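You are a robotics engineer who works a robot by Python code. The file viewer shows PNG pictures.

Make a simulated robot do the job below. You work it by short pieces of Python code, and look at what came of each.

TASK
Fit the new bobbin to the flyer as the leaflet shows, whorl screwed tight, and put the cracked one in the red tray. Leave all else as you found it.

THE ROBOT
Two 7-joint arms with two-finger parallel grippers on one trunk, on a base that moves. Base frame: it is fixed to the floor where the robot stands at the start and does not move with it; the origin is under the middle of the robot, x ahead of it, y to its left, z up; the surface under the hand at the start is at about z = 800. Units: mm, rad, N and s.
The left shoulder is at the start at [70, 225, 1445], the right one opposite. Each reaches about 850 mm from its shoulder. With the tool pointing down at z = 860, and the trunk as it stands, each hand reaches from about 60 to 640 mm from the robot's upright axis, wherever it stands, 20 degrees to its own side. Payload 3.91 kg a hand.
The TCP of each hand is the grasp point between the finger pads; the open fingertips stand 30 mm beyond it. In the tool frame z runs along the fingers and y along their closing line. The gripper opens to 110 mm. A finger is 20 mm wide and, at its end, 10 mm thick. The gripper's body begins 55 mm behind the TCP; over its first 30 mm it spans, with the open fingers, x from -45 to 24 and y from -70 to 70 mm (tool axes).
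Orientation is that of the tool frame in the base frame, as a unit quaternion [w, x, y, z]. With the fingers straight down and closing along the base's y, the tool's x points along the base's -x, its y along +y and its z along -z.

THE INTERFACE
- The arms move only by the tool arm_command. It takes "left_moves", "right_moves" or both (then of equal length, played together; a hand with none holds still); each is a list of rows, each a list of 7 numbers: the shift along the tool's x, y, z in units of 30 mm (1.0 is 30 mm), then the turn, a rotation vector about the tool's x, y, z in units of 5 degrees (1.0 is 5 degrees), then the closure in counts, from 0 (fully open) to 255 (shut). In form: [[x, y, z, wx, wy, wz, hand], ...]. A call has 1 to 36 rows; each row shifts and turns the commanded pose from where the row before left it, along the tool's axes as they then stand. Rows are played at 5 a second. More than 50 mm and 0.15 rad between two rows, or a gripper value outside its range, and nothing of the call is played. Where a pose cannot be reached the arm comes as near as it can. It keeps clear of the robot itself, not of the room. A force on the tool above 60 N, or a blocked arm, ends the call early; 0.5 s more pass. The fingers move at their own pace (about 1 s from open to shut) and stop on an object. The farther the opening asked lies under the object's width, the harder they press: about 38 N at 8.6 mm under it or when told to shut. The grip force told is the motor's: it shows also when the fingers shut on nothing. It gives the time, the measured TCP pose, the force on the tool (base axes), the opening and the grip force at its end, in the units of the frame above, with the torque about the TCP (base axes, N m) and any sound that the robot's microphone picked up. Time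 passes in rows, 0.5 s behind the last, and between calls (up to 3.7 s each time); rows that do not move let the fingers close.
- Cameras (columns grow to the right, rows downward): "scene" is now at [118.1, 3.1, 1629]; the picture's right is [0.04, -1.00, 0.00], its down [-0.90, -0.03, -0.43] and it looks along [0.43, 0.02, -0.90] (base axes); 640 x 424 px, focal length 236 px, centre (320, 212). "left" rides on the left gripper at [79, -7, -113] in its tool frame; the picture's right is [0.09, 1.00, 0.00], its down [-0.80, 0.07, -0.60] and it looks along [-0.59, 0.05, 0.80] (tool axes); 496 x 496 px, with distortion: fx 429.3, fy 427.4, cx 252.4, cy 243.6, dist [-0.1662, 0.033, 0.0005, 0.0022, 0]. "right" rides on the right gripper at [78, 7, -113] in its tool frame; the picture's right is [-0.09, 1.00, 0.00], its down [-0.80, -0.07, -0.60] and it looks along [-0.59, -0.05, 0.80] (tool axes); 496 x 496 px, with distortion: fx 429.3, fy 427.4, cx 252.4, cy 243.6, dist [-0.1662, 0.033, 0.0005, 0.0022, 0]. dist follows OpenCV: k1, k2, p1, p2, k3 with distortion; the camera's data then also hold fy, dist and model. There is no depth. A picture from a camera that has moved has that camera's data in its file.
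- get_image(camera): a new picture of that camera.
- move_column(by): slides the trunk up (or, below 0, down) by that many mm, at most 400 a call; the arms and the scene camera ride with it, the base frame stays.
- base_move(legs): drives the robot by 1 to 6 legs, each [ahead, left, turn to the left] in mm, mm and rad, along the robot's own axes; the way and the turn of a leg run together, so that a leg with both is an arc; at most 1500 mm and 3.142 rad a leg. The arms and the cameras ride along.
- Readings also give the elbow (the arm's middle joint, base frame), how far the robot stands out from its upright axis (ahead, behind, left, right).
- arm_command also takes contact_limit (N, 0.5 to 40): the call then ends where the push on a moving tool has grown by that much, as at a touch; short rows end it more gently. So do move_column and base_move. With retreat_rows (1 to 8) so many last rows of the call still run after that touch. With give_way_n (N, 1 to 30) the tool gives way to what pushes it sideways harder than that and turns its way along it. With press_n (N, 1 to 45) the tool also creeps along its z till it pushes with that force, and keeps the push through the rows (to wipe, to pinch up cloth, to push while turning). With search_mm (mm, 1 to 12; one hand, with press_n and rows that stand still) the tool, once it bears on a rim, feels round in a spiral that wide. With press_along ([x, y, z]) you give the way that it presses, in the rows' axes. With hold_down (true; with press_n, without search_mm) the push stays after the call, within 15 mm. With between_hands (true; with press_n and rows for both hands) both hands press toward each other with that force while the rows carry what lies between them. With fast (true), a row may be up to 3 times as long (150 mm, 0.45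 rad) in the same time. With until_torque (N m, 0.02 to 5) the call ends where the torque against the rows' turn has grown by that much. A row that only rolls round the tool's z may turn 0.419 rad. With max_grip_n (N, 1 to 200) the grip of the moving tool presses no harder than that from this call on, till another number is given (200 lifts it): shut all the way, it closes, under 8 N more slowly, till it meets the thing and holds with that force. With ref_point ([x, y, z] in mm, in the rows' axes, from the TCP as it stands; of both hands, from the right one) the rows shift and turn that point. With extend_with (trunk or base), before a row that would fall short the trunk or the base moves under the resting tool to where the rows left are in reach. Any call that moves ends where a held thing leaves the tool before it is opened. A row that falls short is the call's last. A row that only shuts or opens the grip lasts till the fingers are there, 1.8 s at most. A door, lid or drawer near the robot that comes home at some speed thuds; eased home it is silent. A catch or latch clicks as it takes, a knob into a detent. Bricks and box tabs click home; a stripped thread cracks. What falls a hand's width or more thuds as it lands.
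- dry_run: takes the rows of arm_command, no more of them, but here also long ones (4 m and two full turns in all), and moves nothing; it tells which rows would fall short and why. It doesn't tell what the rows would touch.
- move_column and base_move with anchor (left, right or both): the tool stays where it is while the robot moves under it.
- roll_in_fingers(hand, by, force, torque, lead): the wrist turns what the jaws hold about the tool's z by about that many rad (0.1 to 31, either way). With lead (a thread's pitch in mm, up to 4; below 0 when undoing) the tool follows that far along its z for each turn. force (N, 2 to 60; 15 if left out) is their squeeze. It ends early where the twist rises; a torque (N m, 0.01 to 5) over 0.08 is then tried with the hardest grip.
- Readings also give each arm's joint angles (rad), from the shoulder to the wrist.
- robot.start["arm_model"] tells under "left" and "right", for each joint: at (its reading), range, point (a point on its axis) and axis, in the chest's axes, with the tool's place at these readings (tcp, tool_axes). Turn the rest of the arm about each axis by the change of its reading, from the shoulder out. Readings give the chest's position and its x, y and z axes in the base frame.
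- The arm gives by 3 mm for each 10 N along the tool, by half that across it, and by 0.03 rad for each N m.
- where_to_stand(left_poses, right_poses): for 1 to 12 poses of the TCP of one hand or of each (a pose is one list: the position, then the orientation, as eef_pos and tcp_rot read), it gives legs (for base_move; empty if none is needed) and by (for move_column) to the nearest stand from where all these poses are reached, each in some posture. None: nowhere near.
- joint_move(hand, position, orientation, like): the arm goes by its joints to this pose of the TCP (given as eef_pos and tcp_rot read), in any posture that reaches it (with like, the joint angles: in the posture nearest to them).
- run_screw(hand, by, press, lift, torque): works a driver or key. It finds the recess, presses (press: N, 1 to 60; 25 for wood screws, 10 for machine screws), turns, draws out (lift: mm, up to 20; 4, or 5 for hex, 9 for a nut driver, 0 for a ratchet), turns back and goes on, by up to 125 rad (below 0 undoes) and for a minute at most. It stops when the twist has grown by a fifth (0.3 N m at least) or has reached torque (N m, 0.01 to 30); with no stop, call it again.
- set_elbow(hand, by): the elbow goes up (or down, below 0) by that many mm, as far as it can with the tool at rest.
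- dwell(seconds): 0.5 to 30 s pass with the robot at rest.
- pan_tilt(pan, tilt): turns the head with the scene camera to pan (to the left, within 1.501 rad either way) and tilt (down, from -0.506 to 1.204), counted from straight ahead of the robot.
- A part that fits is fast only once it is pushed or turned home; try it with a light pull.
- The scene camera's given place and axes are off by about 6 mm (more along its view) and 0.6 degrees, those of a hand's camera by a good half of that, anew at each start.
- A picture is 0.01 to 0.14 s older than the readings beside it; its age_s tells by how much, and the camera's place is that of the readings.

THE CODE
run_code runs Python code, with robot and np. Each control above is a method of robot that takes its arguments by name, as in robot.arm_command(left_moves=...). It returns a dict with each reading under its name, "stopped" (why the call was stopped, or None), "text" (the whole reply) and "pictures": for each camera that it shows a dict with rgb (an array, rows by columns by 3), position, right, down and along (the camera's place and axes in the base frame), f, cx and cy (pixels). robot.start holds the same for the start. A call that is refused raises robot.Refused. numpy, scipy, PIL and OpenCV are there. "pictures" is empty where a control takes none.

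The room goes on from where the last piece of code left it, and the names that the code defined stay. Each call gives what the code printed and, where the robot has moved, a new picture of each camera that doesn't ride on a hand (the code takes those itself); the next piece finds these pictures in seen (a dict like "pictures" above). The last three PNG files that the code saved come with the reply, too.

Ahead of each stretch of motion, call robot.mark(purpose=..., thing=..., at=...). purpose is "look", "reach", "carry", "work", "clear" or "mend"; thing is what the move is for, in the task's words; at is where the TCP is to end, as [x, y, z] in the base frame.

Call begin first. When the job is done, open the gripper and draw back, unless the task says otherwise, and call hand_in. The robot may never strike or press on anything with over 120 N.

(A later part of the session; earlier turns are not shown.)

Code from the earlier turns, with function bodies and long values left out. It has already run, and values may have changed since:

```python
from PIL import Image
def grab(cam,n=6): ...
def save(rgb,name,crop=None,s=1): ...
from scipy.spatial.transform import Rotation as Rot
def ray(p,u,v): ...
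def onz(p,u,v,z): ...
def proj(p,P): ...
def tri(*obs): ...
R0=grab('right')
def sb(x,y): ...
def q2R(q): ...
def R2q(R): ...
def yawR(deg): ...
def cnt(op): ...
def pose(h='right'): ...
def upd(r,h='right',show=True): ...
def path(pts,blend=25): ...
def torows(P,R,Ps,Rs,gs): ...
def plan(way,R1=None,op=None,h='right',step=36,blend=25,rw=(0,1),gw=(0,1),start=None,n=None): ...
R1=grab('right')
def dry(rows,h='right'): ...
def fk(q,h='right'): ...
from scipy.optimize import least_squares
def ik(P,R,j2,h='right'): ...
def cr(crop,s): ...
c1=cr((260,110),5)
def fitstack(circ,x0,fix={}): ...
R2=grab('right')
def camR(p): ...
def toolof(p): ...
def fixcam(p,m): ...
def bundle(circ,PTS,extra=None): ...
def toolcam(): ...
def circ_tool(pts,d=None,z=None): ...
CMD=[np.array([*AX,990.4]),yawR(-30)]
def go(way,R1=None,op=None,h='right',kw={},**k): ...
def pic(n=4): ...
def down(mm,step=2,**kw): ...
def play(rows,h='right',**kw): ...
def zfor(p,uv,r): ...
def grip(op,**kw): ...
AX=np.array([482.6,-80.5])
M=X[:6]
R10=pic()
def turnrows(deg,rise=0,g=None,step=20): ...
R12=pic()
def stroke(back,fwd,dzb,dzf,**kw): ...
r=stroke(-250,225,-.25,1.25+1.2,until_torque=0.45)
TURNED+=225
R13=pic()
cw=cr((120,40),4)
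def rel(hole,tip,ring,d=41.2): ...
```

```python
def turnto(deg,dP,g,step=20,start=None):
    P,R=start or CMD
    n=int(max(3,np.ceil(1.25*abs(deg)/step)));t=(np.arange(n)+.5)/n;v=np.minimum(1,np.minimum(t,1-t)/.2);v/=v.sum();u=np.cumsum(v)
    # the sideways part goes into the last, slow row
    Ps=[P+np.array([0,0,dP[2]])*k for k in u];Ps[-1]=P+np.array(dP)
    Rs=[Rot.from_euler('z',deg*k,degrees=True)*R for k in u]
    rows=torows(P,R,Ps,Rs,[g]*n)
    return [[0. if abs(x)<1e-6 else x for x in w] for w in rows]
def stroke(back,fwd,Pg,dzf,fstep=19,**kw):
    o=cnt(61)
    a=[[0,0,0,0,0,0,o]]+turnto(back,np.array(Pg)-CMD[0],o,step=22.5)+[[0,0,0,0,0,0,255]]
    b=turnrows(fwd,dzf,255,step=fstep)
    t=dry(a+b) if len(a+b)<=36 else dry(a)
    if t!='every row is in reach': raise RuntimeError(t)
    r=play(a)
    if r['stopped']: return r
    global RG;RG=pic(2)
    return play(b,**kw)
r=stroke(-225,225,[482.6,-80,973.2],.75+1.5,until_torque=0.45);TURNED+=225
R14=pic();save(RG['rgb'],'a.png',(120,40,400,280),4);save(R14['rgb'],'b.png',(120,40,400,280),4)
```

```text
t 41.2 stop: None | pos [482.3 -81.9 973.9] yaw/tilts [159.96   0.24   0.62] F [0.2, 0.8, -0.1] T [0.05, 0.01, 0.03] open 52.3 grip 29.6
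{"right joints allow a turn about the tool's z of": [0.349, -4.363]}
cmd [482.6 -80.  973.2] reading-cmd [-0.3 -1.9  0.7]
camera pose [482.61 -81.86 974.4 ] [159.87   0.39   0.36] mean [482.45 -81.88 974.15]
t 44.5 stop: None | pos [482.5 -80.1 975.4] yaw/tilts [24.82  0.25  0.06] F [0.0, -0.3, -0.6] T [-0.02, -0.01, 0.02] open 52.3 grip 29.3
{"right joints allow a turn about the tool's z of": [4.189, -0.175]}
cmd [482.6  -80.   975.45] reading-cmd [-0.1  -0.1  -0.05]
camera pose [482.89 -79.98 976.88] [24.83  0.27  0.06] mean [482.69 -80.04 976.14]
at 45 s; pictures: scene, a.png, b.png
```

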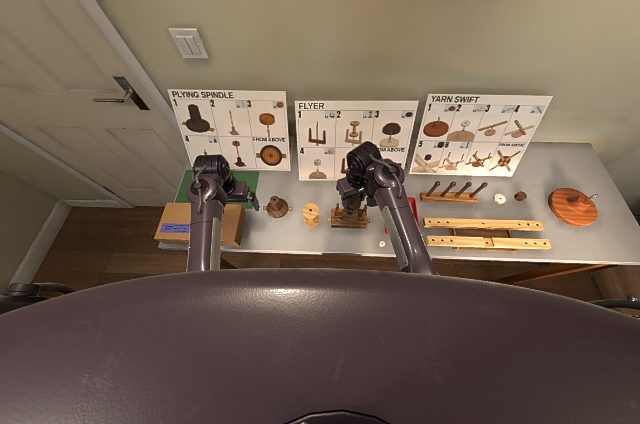

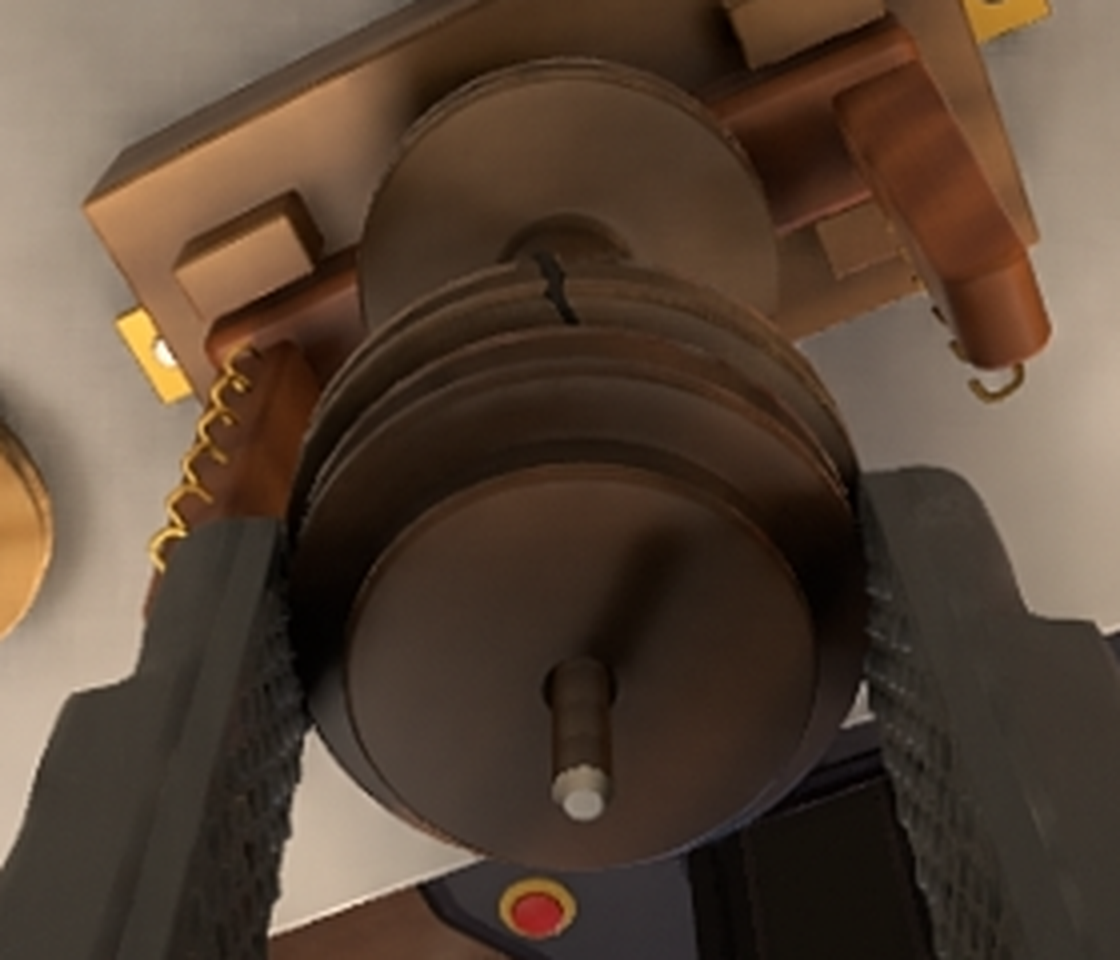

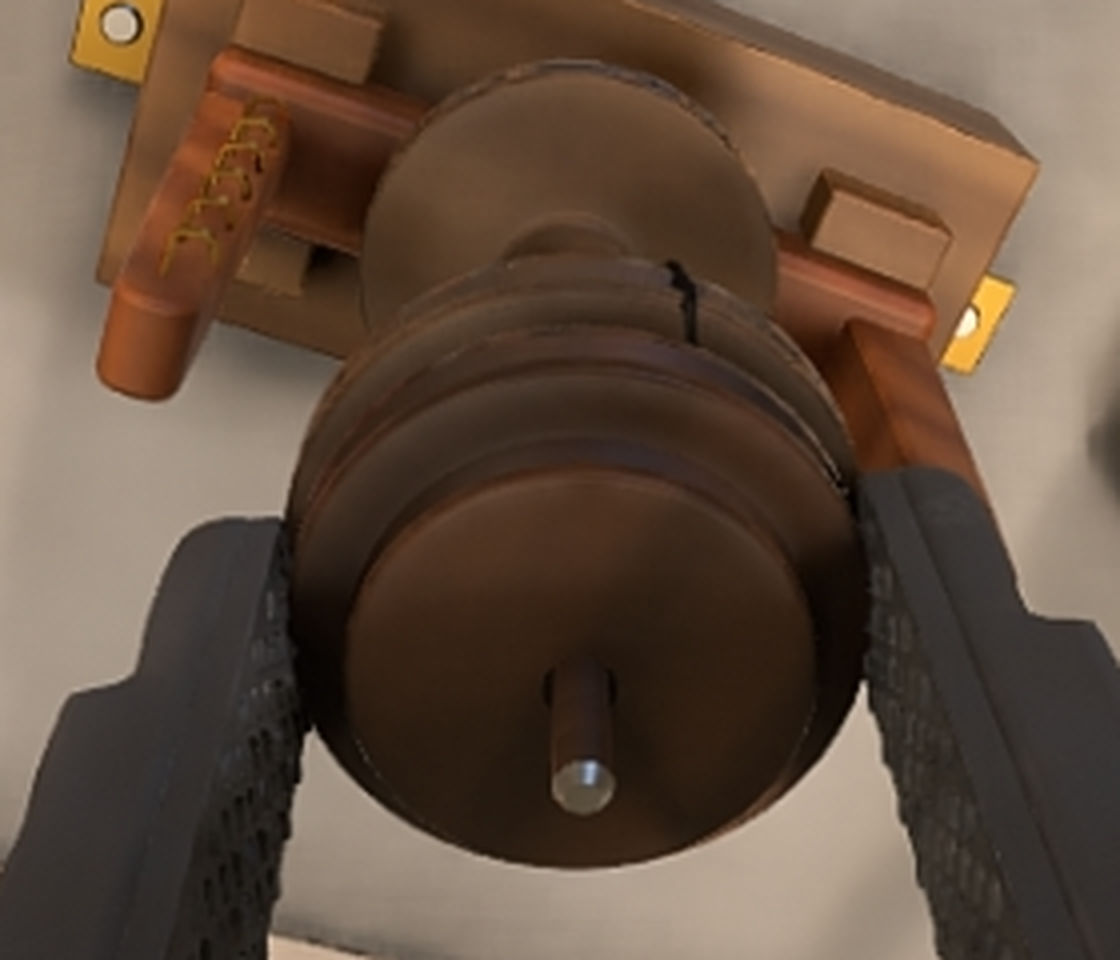

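```python
r=upd(robot.dwell(seconds=0.8))
def strip(ps,name,crop=(245,190,285,255),s=8):
    ims=[Image.fromarray(np.clip((p['rgb']/255.)**.7*255,0,255).astype(np.uint8)).crop(crop).resize(((crop[2]-crop[0])*s,(crop[3]-crop[1])*s),Image.LANCZOS) for p in ps]
    Image.fromarray(np.hstack([np.array(i) for i in ims])).save(name)
strip([R10,R12,R13,RG,R14],'a.png',(250,190,280,255),10)
```

```text
t 45.3 stop: None | pos [482.6 -80.5 975. ] yaw/tilts [24.6   0.27  0.18] F [-0.6, 0.0, -1.7] T [-0.03, -0.03, -0.02] open 52.3 grip 29.7
{'left_mean force': [-0.08, 0.09, -0.08], 'right_mean force': [0.18, 0.18, -1.55]}
at 45 s; pictures: scene, a.png
```

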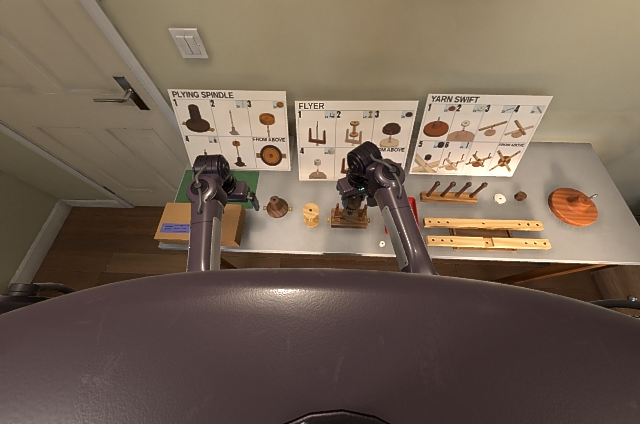

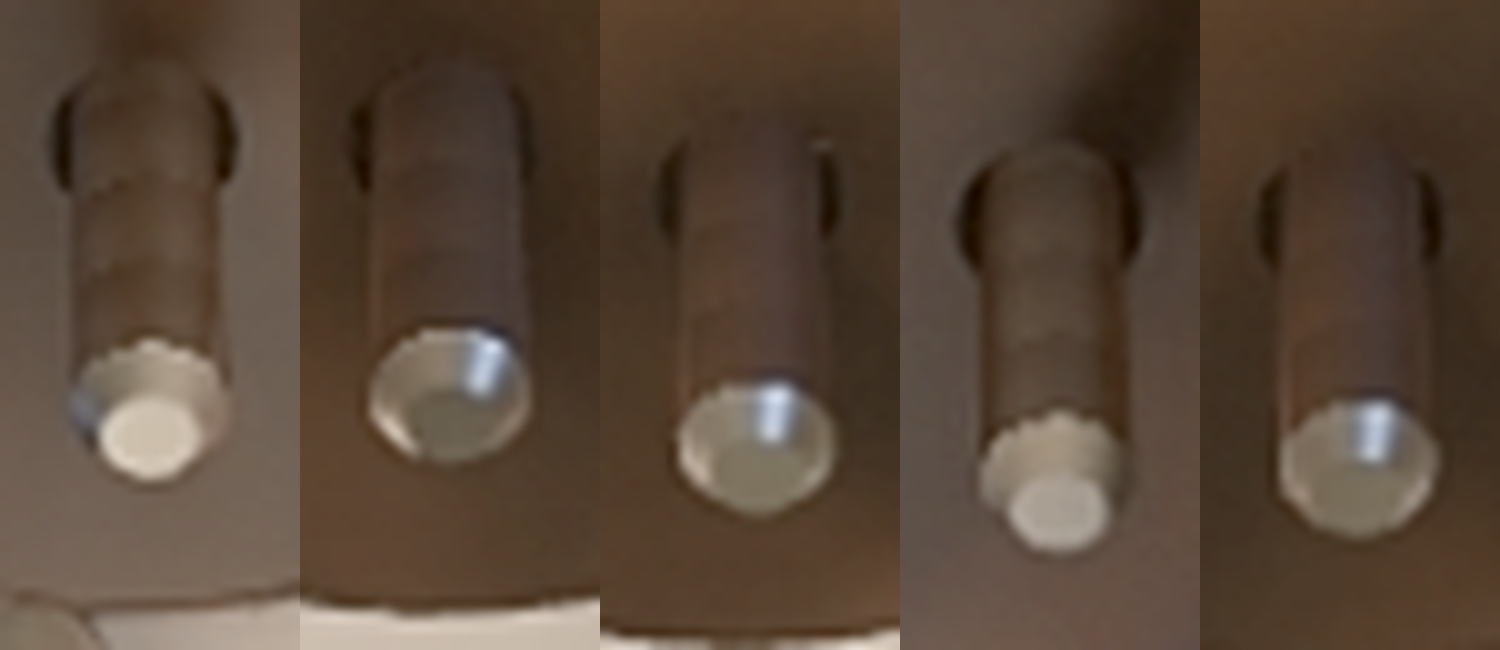

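```python
def stroke(back,fwd,Pg,dzf,fstep=19,still=3,**kw):
    o=cnt(61)
    a=[[0,0,0,0,0,0,o]]+turnto(back,np.array(Pg)-CMD[0],o,step=22.5)+[[0,0,0,0,0,0,255]]
    b=turnrows(fwd,dzf,255,step=fstep)
    t=dry(a+b) if len(a+b)<=36 else dry(a)
    if t!='every row is in reach': raise RuntimeError(t)
    r=play(a)
    if r['stopped']: return r
    global RG;RG=pic(3)
    return play(b+[[0,0,0,0,0,0,255]]*still,**kw)
r=stroke(-225,225,[481.7,-79.6,974.0],.94+1.5,until_torque=0.45);TURNED+=225
R15=pic();save(RG['rgb'],'a.png',(120,40,400,280),4);save(R15['rgb'],'b.png',(120,40,400,280),4)
strip([R14,RG,R15],'c.png',(250,190,280,260),10)
```

```text
t 49.6 stop: None | pos [481.4 -80.3 974.7] yaw/tilts [159.72   0.52   0.33] F [0.0, -0.1, -0.5] T [0.06, -0.03, 0.01] open 52.2 grip 26.6
{"right joints allow a turn about the tool's z of": [0.349, -4.189]}
cmd [481.7 -79.6 974. ] reading-cmd [-0.3 -0.7  0.7]
camera pose [482.89 -81.   975.4 ] [159.64   0.37   0.41] mean [482.14 -80.65 975.05]
t 53.3 stop: None | pos [481.9 -81.3 975.6] yaw/tilts [24.96  0.16  0.2 ] F [0.5, 0.2, -1.2] T [-0.04, -0.14, 0.0] open 52.1 grip 26.8
{'left_mean force': [-0.11, -0.12, -0.12], 'right_mean force': [1.29, -0.78, -1.38], "right joints allow a turn about the tool's z of": [4.189, 0.0]}
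cmd [481.7  -79.6  976.44] reading-cmd [ 0.2  -1.7  -0.84]
camera pose [480.46 -83.28 977.99] [24.81  0.24  0.23] mean [481.18 -82.29 976.8 ]
at 53 s; pictures: scene, a.png, b.png, c.png
```

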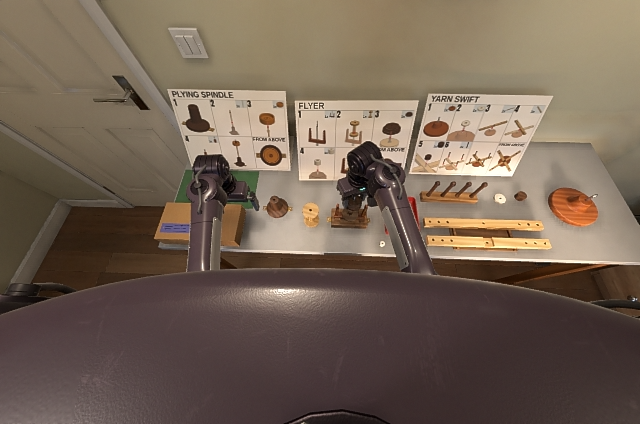

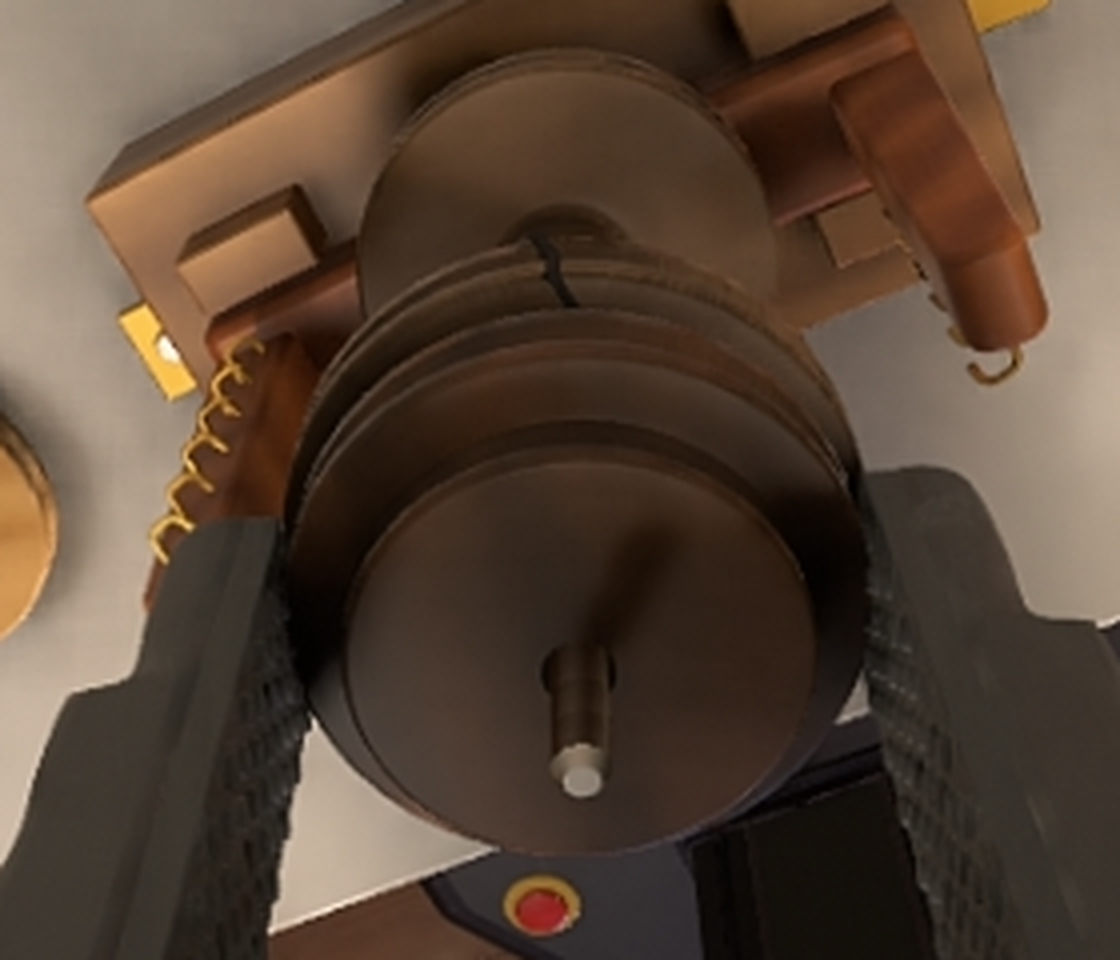

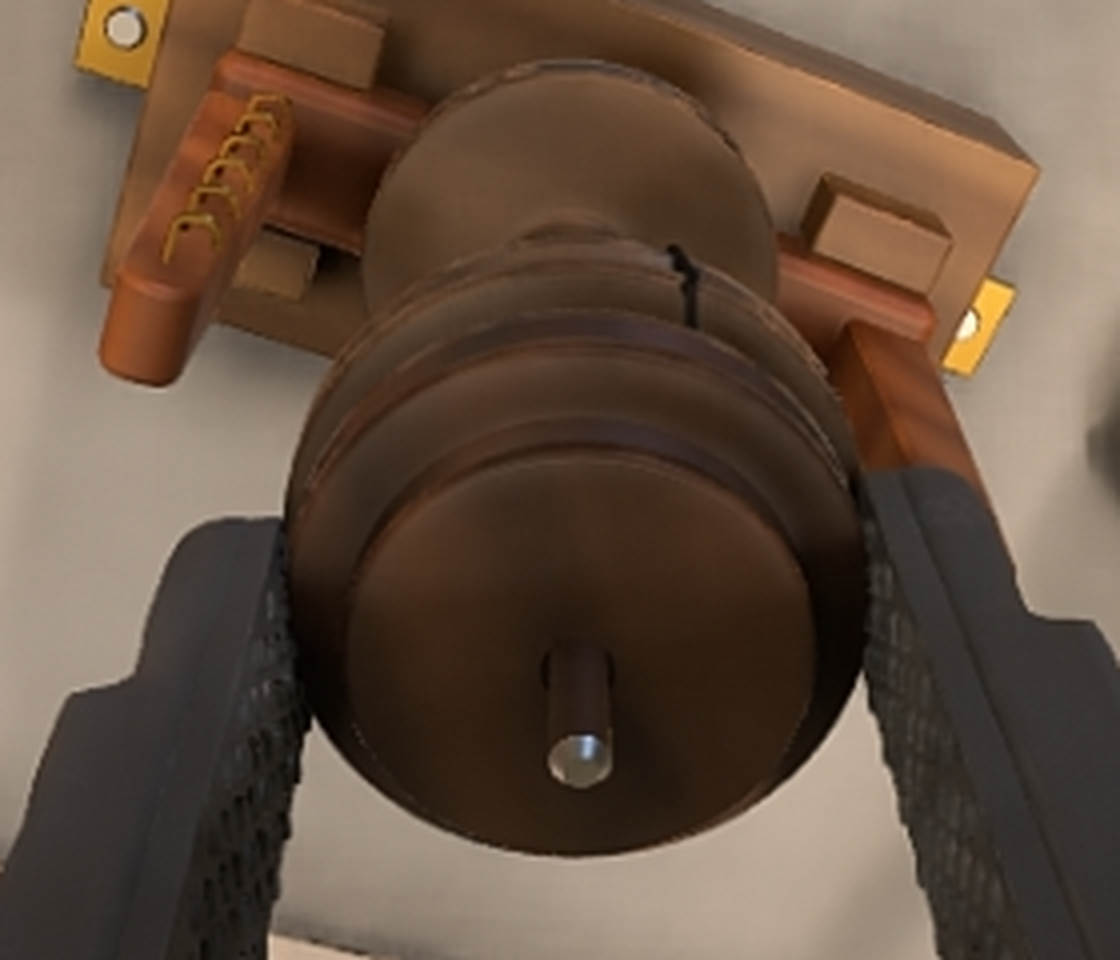

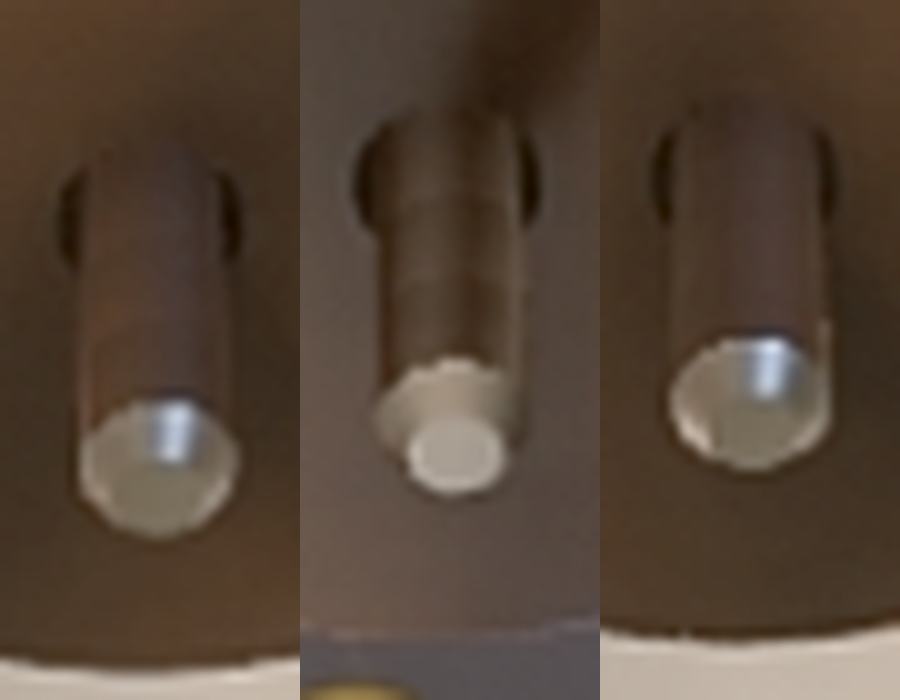

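```python
hist=[]
for i in range(2):
    r=stroke(-225,225,[482.0,-79.6,971.2+TURNED/360*1.25],.8+1.7,until_torque=0.45);TURNED+=225
    Rn=pic();hist+=[RG,Rn];print('turned',TURNED)
    if r['stopped'] or r['right_mean force'][2]>-0.95: break
save(Rn['rgb'],'b.png',(120,40,400,280),4)
strip([R15]+hist,'c.png',(250,190,280,260),10)
```

```text
t 57.8 stop: None | pos [480.3 -81.8 974.5] yaw/tilts [159.61   0.03   0.47] F [1.1, 0.9, -0.2] T [0.02, -0.15, 0.01] open 52.1 grip 26.6
{"right joints allow a turn about the tool's z of": [0.349, -4.189]}
cmd [482.   -79.6  974.13] reading-cmd [-1.7  -2.2   0.37]
camera pose [480.28 -81.11 975.06] [159.62  -0.03   0.49] mean [480.29 -81.45 974.78]
t 61.5 stop: None | pos [482.2 -82.  976.6] yaw/tilts [24.82  0.02  0.11] F [0.8, 0.0, -2.0] T [-0.04, -0.03, 0.03] open 52.1 grip 26.4
{'left_mean force': [0.32, -0.48, -0.18], 'right_mean force': [0.29, -0.61, -1.57], "right joints allow a turn about the tool's z of": [4.189, 0.0]}
cmd [482.   -79.6  976.63] reading-cmd [ 0.2  -2.4  -0.03]
camera pose [481.59 -82.15 977.63] [24.75 -0.01  0.03] mean [481.89 -82.07 977.11]
turned 1070
t 66.0 stop: None | pos [482.2 -80.3 975.3] yaw/tilts [159.61   0.07   0.25] F [0.3, 0.2, 0.6] T [-0.15, -0.1, -0.04] open 52.1 grip 26.9
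{"right joints allow a turn about the tool's z of": [0.349, -4.189]}
cmd [482.   -79.6  974.92] reading-cmd [ 0.2  -0.7   0.38]
camera pose [482.38 -80.04 975.4 ] [159.54  -0.     0.17] mean [482.29 -80.17 975.35]
t 69.7 stop: None | pos [483.6 -79.8 978.3] yaw/tilts [24.49  0.05  0.22] F [1.0, -0.6, -1.7] T [-0.08, -0.15, 0.04] open 52.1 grip 25.7
{'left_mean force': [-0.27, 0.04, -0.07], 'right_mean force': [0.54, 0.0, -1.49], "right joints allow a turn about the tool's z of": [4.189, 0.0]}
cmd [482.   -79.6  977.42] reading-cmd [ 1.6  -0.2   0.88]
camera pose [481.56 -81.68 978.84] [24.68  0.12  0.21] mean [482.58 -80.74 978.57]
turned 1295
at 70 s; pictures: scene, b.png, c.png
```

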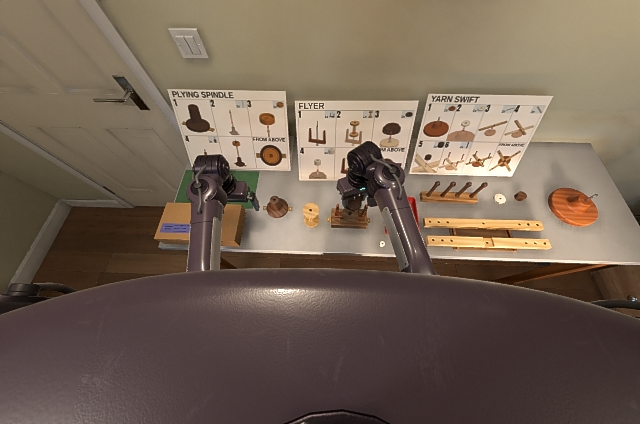

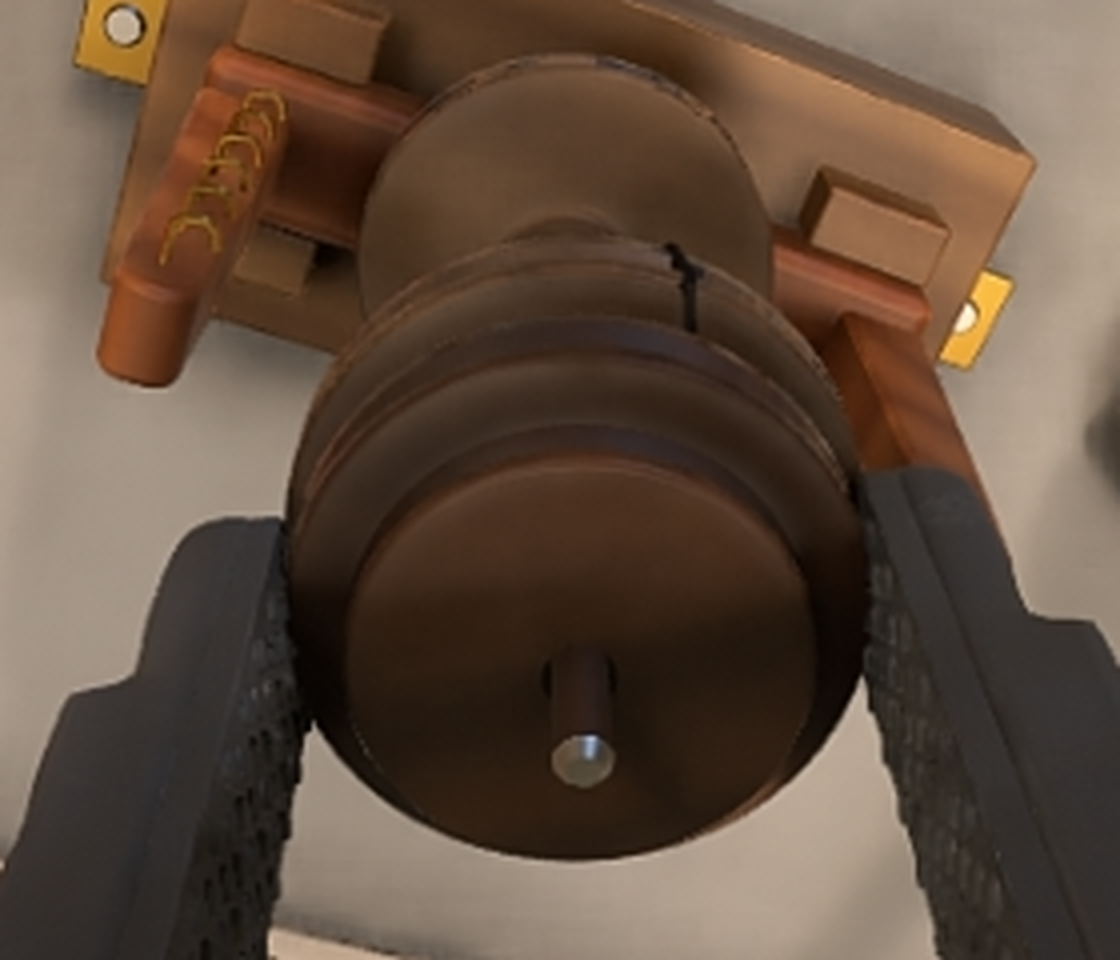

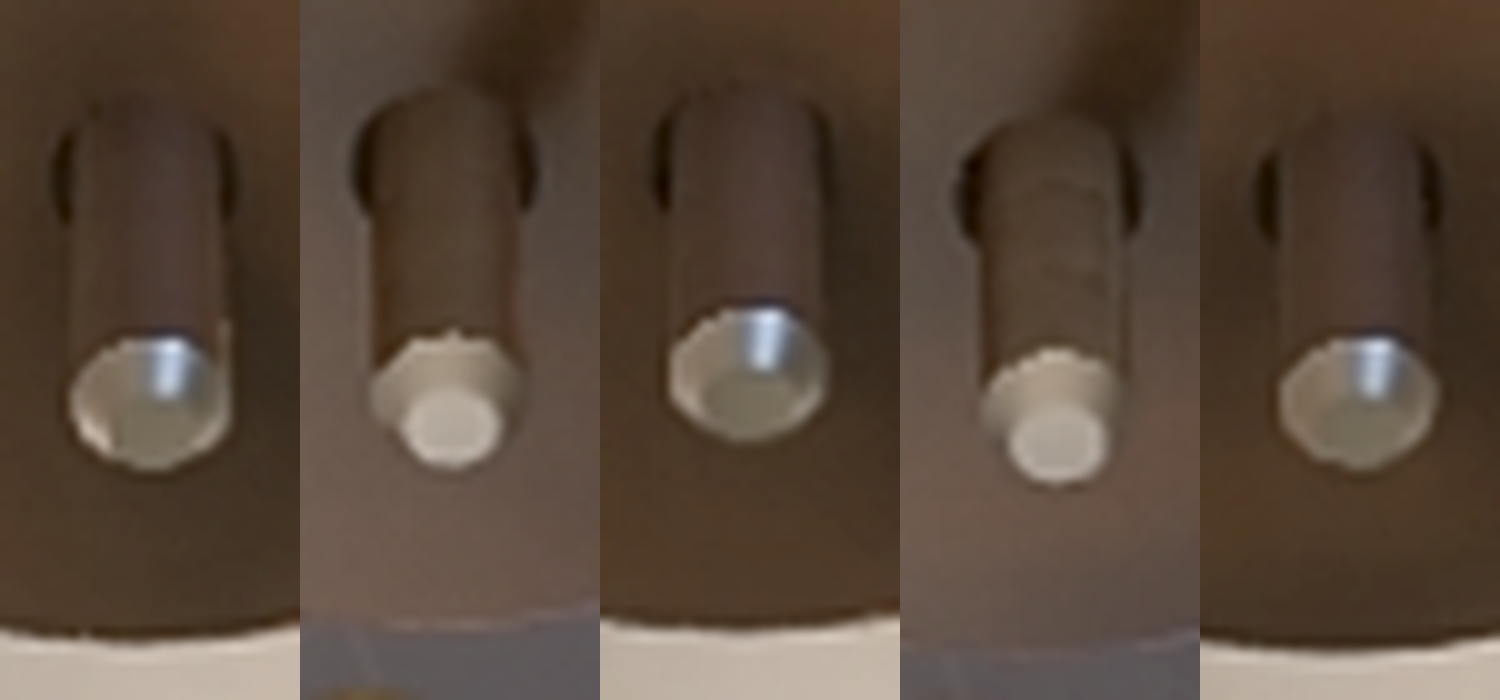

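```python
Rl=Rn;hist=[]
for i in range(2):
    r=stroke(-225,225,[481.7,-79.6,970.9+TURNED/360*1.25],.8+1.7,until_torque=0.45);TURNED+=225
    Rn=pic();hist+=[RG,Rn];print('turned',TURNED)
    if r['stopped'] or r['right_mean force'][2]>-1.0: break
save(Rn['rgb'],'b.png',(120,40,400,280),4)
strip([Rl]+hist,'c.png',(250,190,280,260),10)
```

```text
t 74.3 stop: None | pos [481.4 -81.2 976.8] yaw/tilts [159.85   0.28   0.4 ] F [-0.1, 0.2, 0.2] T [0.02, -0.05, 0.02] open 52.1 grip 26.7
{"right joints allow a turn about the tool's z of": [0.349, -4.014]}
cmd [481.7 -79.6 975.4] reading-cmd [-0.3 -1.6  1.4]
camera pose [483.34 -82.3  977.64] [159.81   0.24   0.41] mean [482.37 -81.75 977.22]
t 78.0 stop: None | pos [482.4 -81.5 978.7] yaw/tilts [24.49  0.16  0.2 ] F [-1.2, -0.4, -0.5] T [-0.02, 0.0, 0.01] open 52.1 grip 26.3
{'left_mean force': [-0.23, 0.32, 0.12], 'right_mean force': [0.03, 0.25, 0.08], "right joints allow a turn about the tool's z of": [4.189, 0.0]}
cmd [481.7 -79.6 977.9] reading-cmd [ 0.7 -1.9  0.8]
camera pose [482.13 -83.1  979.09] [24.59  0.16  0.2 ] mean [482.27 -82.3  978.9 ]
turned 1520
at 78 s; pictures: scene, b.png, c.png
```

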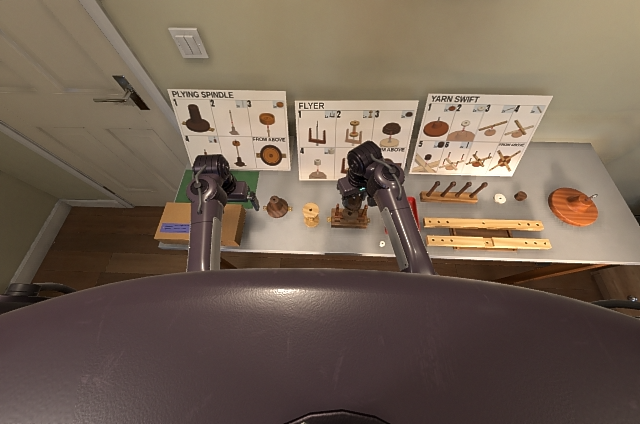

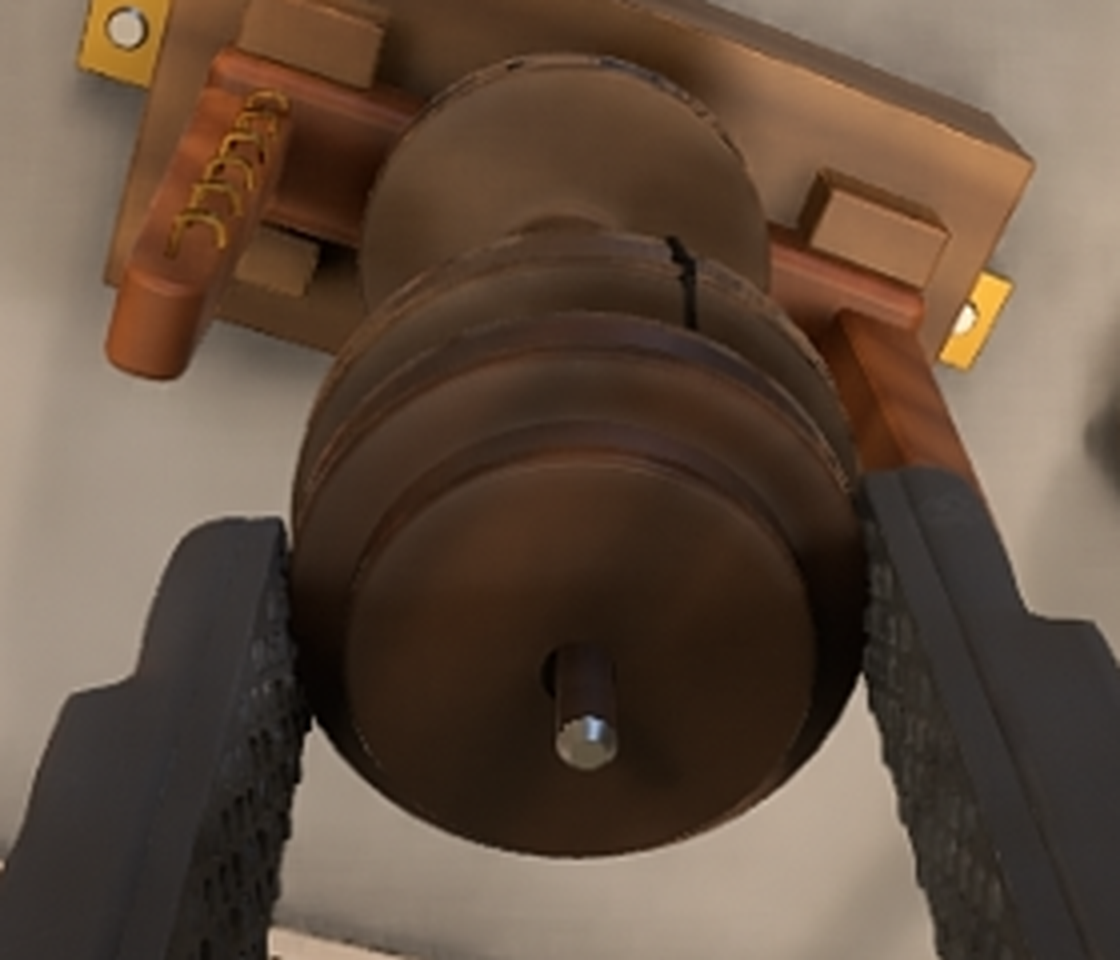

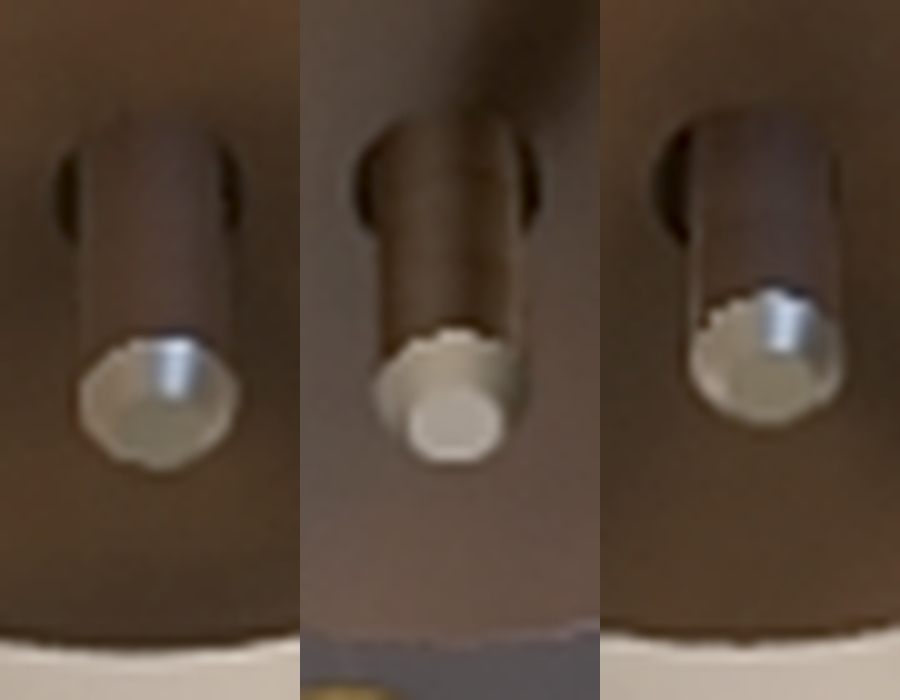

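```python
WS=np.array([392,-128.]);WH_OFF=tuple(CMD);RW=Rn
robot.mark(purpose='carry',thing='whorl, set aside on the table',at=[*WS,833])
r=go([[482,-79,1036],[*WS,1018],[*WS,845]],yawR(-3),blend=[18,55],rw=(.015,.2),n=20)
if not r['stopped']:
    r=down(18,2,contact_limit=2.5)
R16=pic();save(R16['rgb'],'a.png',s=2.2)
```

```text
Traceback (most recent call last):
  File "code32", line 4, in <module>
    r=go([[482,-79,1036],[*WS,1018],[*WS,845]],yawR(-3),blend=[18,55],rw=(.015,.2),n=20)
  File "code13", line 15, in go
    return play(rows,h,**kw)
  File "code15", line 4, in play
    r=robot.arm_command(**{h+'_moves':rows},**kw);G[h]=rows[-1][6];upd(r,h)
Refused: row 5 steps farther than a row can; nothing moved
at 78 s; pictures: scene
```

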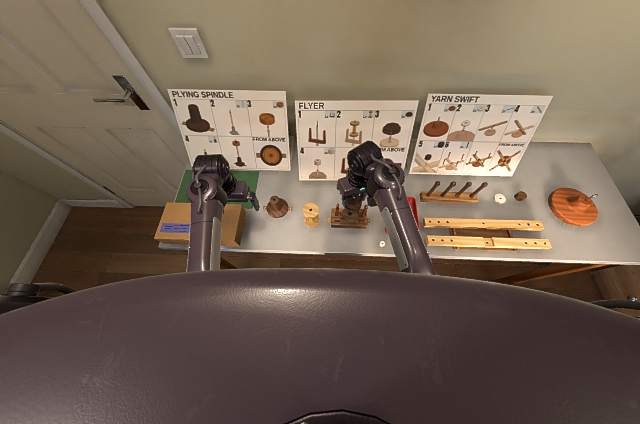

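```python
way=[[482,-79,1036],[*WS,1018],[*WS,845]]
for rw in ((0,.27),(0,.24),(0,.3)):
    rows=plan(way,yawR(-3),start=tuple(CMD),blend=[18,55],rw=rw,n=21);a=np.array(rows);t=dry(rows)
    print(rw,np.abs(a[:,5]).max()*5,t)
    if np.abs(a[:,5]).max()*5<8.5 and t=='every row is in reach': break
else: raise RuntimeError('no plan')
r=play(rows)
if not r['stopped']:
    r=down(18,2,contact_limit=2.5)
R16=pic();save(R16['rgb'],'a.png',s=2.2)
```

```text
(0, 0.27) 6.5793890567303945 right hand would fall short: row 5 (row 5: the arm would meet the robot's body; short by 7.0 mm and 0.035 rad; another posture of the arm reaches the last pose; with extend_with the robot looks for a place from which the rows are in reach)
(0, 0.24) 7.401812688821692 every row is in reach
t 82.9 stop: None | pos [ 392.3 -129.4  846.8] yaw/tilts [-3.44  0.33  0.47] F [-0.2, -0.2, -0.2] T [0.0, -0.01, 0.01] open 52.1 grip 26.3
{"right joints allow a turn about the tool's z of": [1.92, -5.934]}
cmd [ 392. -128.  845.] reading-cmd [ 0.3 -1.4  1.8]
t 85.2 stop: stopped in row 9 (right hand): the force on the tool changed by as much as was asked; the commanded pose now lies on the row's line, as far along as the tool got | pos [ 390.1 -128.5  832.3] yaw/tilts [-3.44  0.33  0.47] F [0.6, 0.0, 0.4] T [0.0, -0.02, 0.01] open 52.1 grip 26.2
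{"right joints allow a turn about the tool's z of": [1.745, -5.76], 'stopped in row 9 (right hand)': "the force on the tool changed by as much as was asked; the commanded pose now lies on the row's line, as far along as the tool got"}
cmd [ 392.  -128.   832.3] reading-cmd [-1.9 -0.5  0. ]
camera pose [ 389.72 -127.83  831.64] [-3.32  0.43  0.44] mean [ 389.91 -128.17  831.97]
at 85 s; pictures: scene, a.png
```

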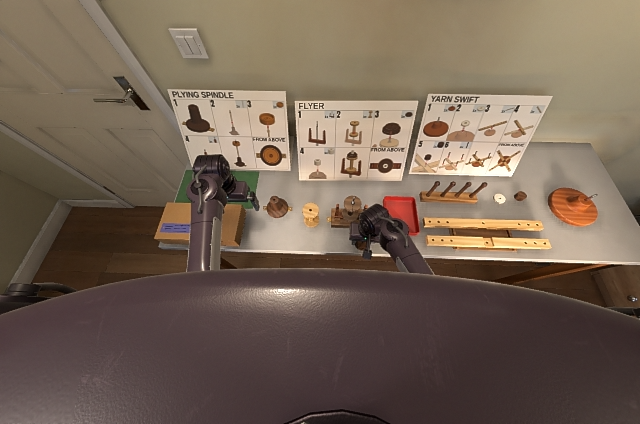

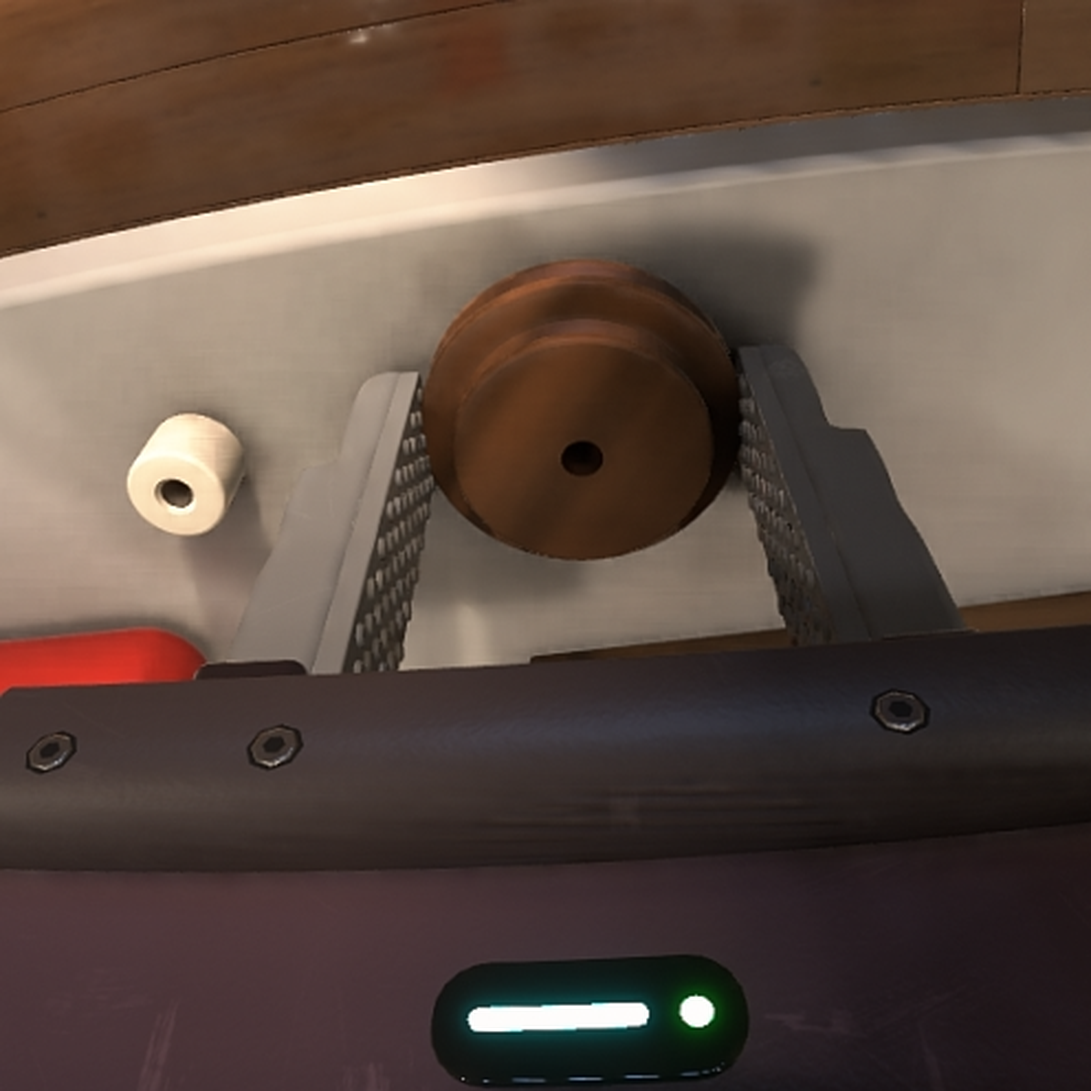

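```python
CMD[0][2]=831.3;WH_SET=(CMD[0].copy(),CMD[1])
C0,C1,C2=[fixcam(p,M) for p in (R0,R1,R2)]
f22=lambda x,y:(x/2.2-.5,y/2.2-.5)
print('arm tip',tri((C1,*f22(576,553)),(fixcam(R14,M),*cw(148,345))))
print('tray rim',[onz(C1,*f22(*p),822) for p in [(60,350),(352,320),(402,603)]],[onz(C2,*f22(*p),822) for p in [(165,280),(230,640)]])
for z in (804,806,808):
    pts=np.array([onz(C1,*c1(*p),z)[:2] for p in [(858,270),(900,165),(1040,108),(1155,215),(970,388),(885,345)]])
    s=least_squares(lambda v:np.linalg.norm(pts-v[:2],axis=1)-v[2],[480,50,28]);print('new bobbin',z,s.x)
TR=np.array([497,-270.])
Y=-40
a=plan([[*WS,1025],[*AX,1025],[*AX,956]],yawR(Y),70,start=tuple(CMD),blend=[45,15],rw=(.3,.9),gw=(.1,.5),step=30)
b=plan([[*AX,1092]],None,start=(np.array([*AX,956]),yawR(Y)),n=5)+plan([[484,-130,1092],[*TR,1050],[*TR,906]],None,start=(np.array([*AX,1092]),yawR(Y)),n=9)
print(len(a),dry(a+b))
```

```text
arm tip (array([ 487.04, -127.51,  913.79]), [np.float64(0.19128168476200316), np.float64(0.1912816847620214)])
tray rim [array([ 435.74, -336.12,  822.  ]), array([ 436.5 , -210.37,  822.  ]), array([ 581.47, -216.32,  822.  ])] [array([ 431.54, -222.02,  822.  ]), array([ 574.8, -335.8,  822. ])]
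new bobbin 804 [478.05  62.12  29.19]
new bobbin 806 [477.03  61.12  29.03]
new bobbin 808 [476.01  60.11  28.86]
16 every row is in reach
at 85 s; pictures: scene
```

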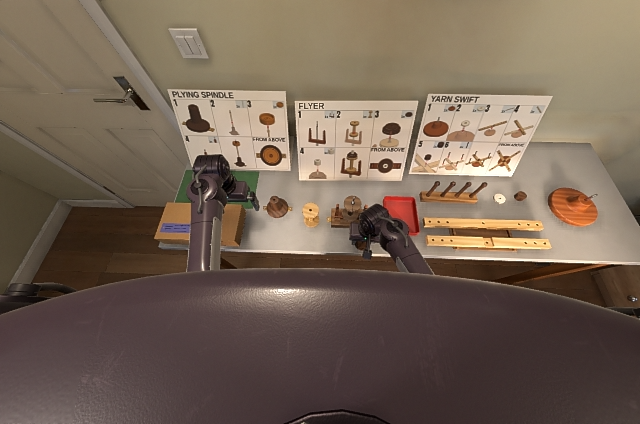

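```python
robot.mark(purpose='clear',thing='whorl',at=list(CMD[0]))
r=grip(64)
R17=pic();save(R17['rgb'],'b.png',(120,40,400,280),4)
AC=np.array([482.4,-79.4]);Y=-30
robot.mark(purpose='reach',thing='cracked bobbin',at=[*AX,955])
r=go([[*WS,1025],[*AC,1025],[*AC,954.5]],yawR(Y),72,blend=[45,18],rw=(.3,.9),gw=(.1,.5),step=28)
R18=pic();save(R18['rgb'],'a.png',(120,40,400,300),4)
```

```text
t 86.5 stop: None | pos [ 390.7 -127.5  831.6] yaw/tilts [-3.44  0.44  0.47] F [-0.7, 0.2, -0.7] T [0.02, -0.03, 0.02] open 64.2 grip 0.0
{'left_mean force': [-0.05, -0.16, 0.07], 'right_mean force': [-0.14, -0.03, -0.21], "right joints allow a turn about the tool's z of": [1.745, -5.76]}
cmd [ 392.  -128.   831.3] reading-cmd [-1.3  0.5  0.3]
camera pose [ 390.5  -127.41  831.82] [-3.32  0.59  0.45] mean [ 390.6  -127.45  831.71]
t 90.3 stop: None | pos [483.4 -80.3 953.7] yaw/tilts [-29.66   0.3    0.67] F [-1.1, 0.3, -0.1] T [-0.01, 0.03, -0.01] open 73.3 grip 0.0
{"right joints allow a turn about the tool's z of": [2.443, -5.236]}
cmd [482.4 -79.4 954.5] reading-cmd [ 1.  -0.9 -0.8]
camera pose [480.84 -79.3  954.7 ] [-29.7    0.18   0.52] mean [482.12 -79.8  954.2 ]
at 90 s; pictures: scene, b.png, a.png
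```

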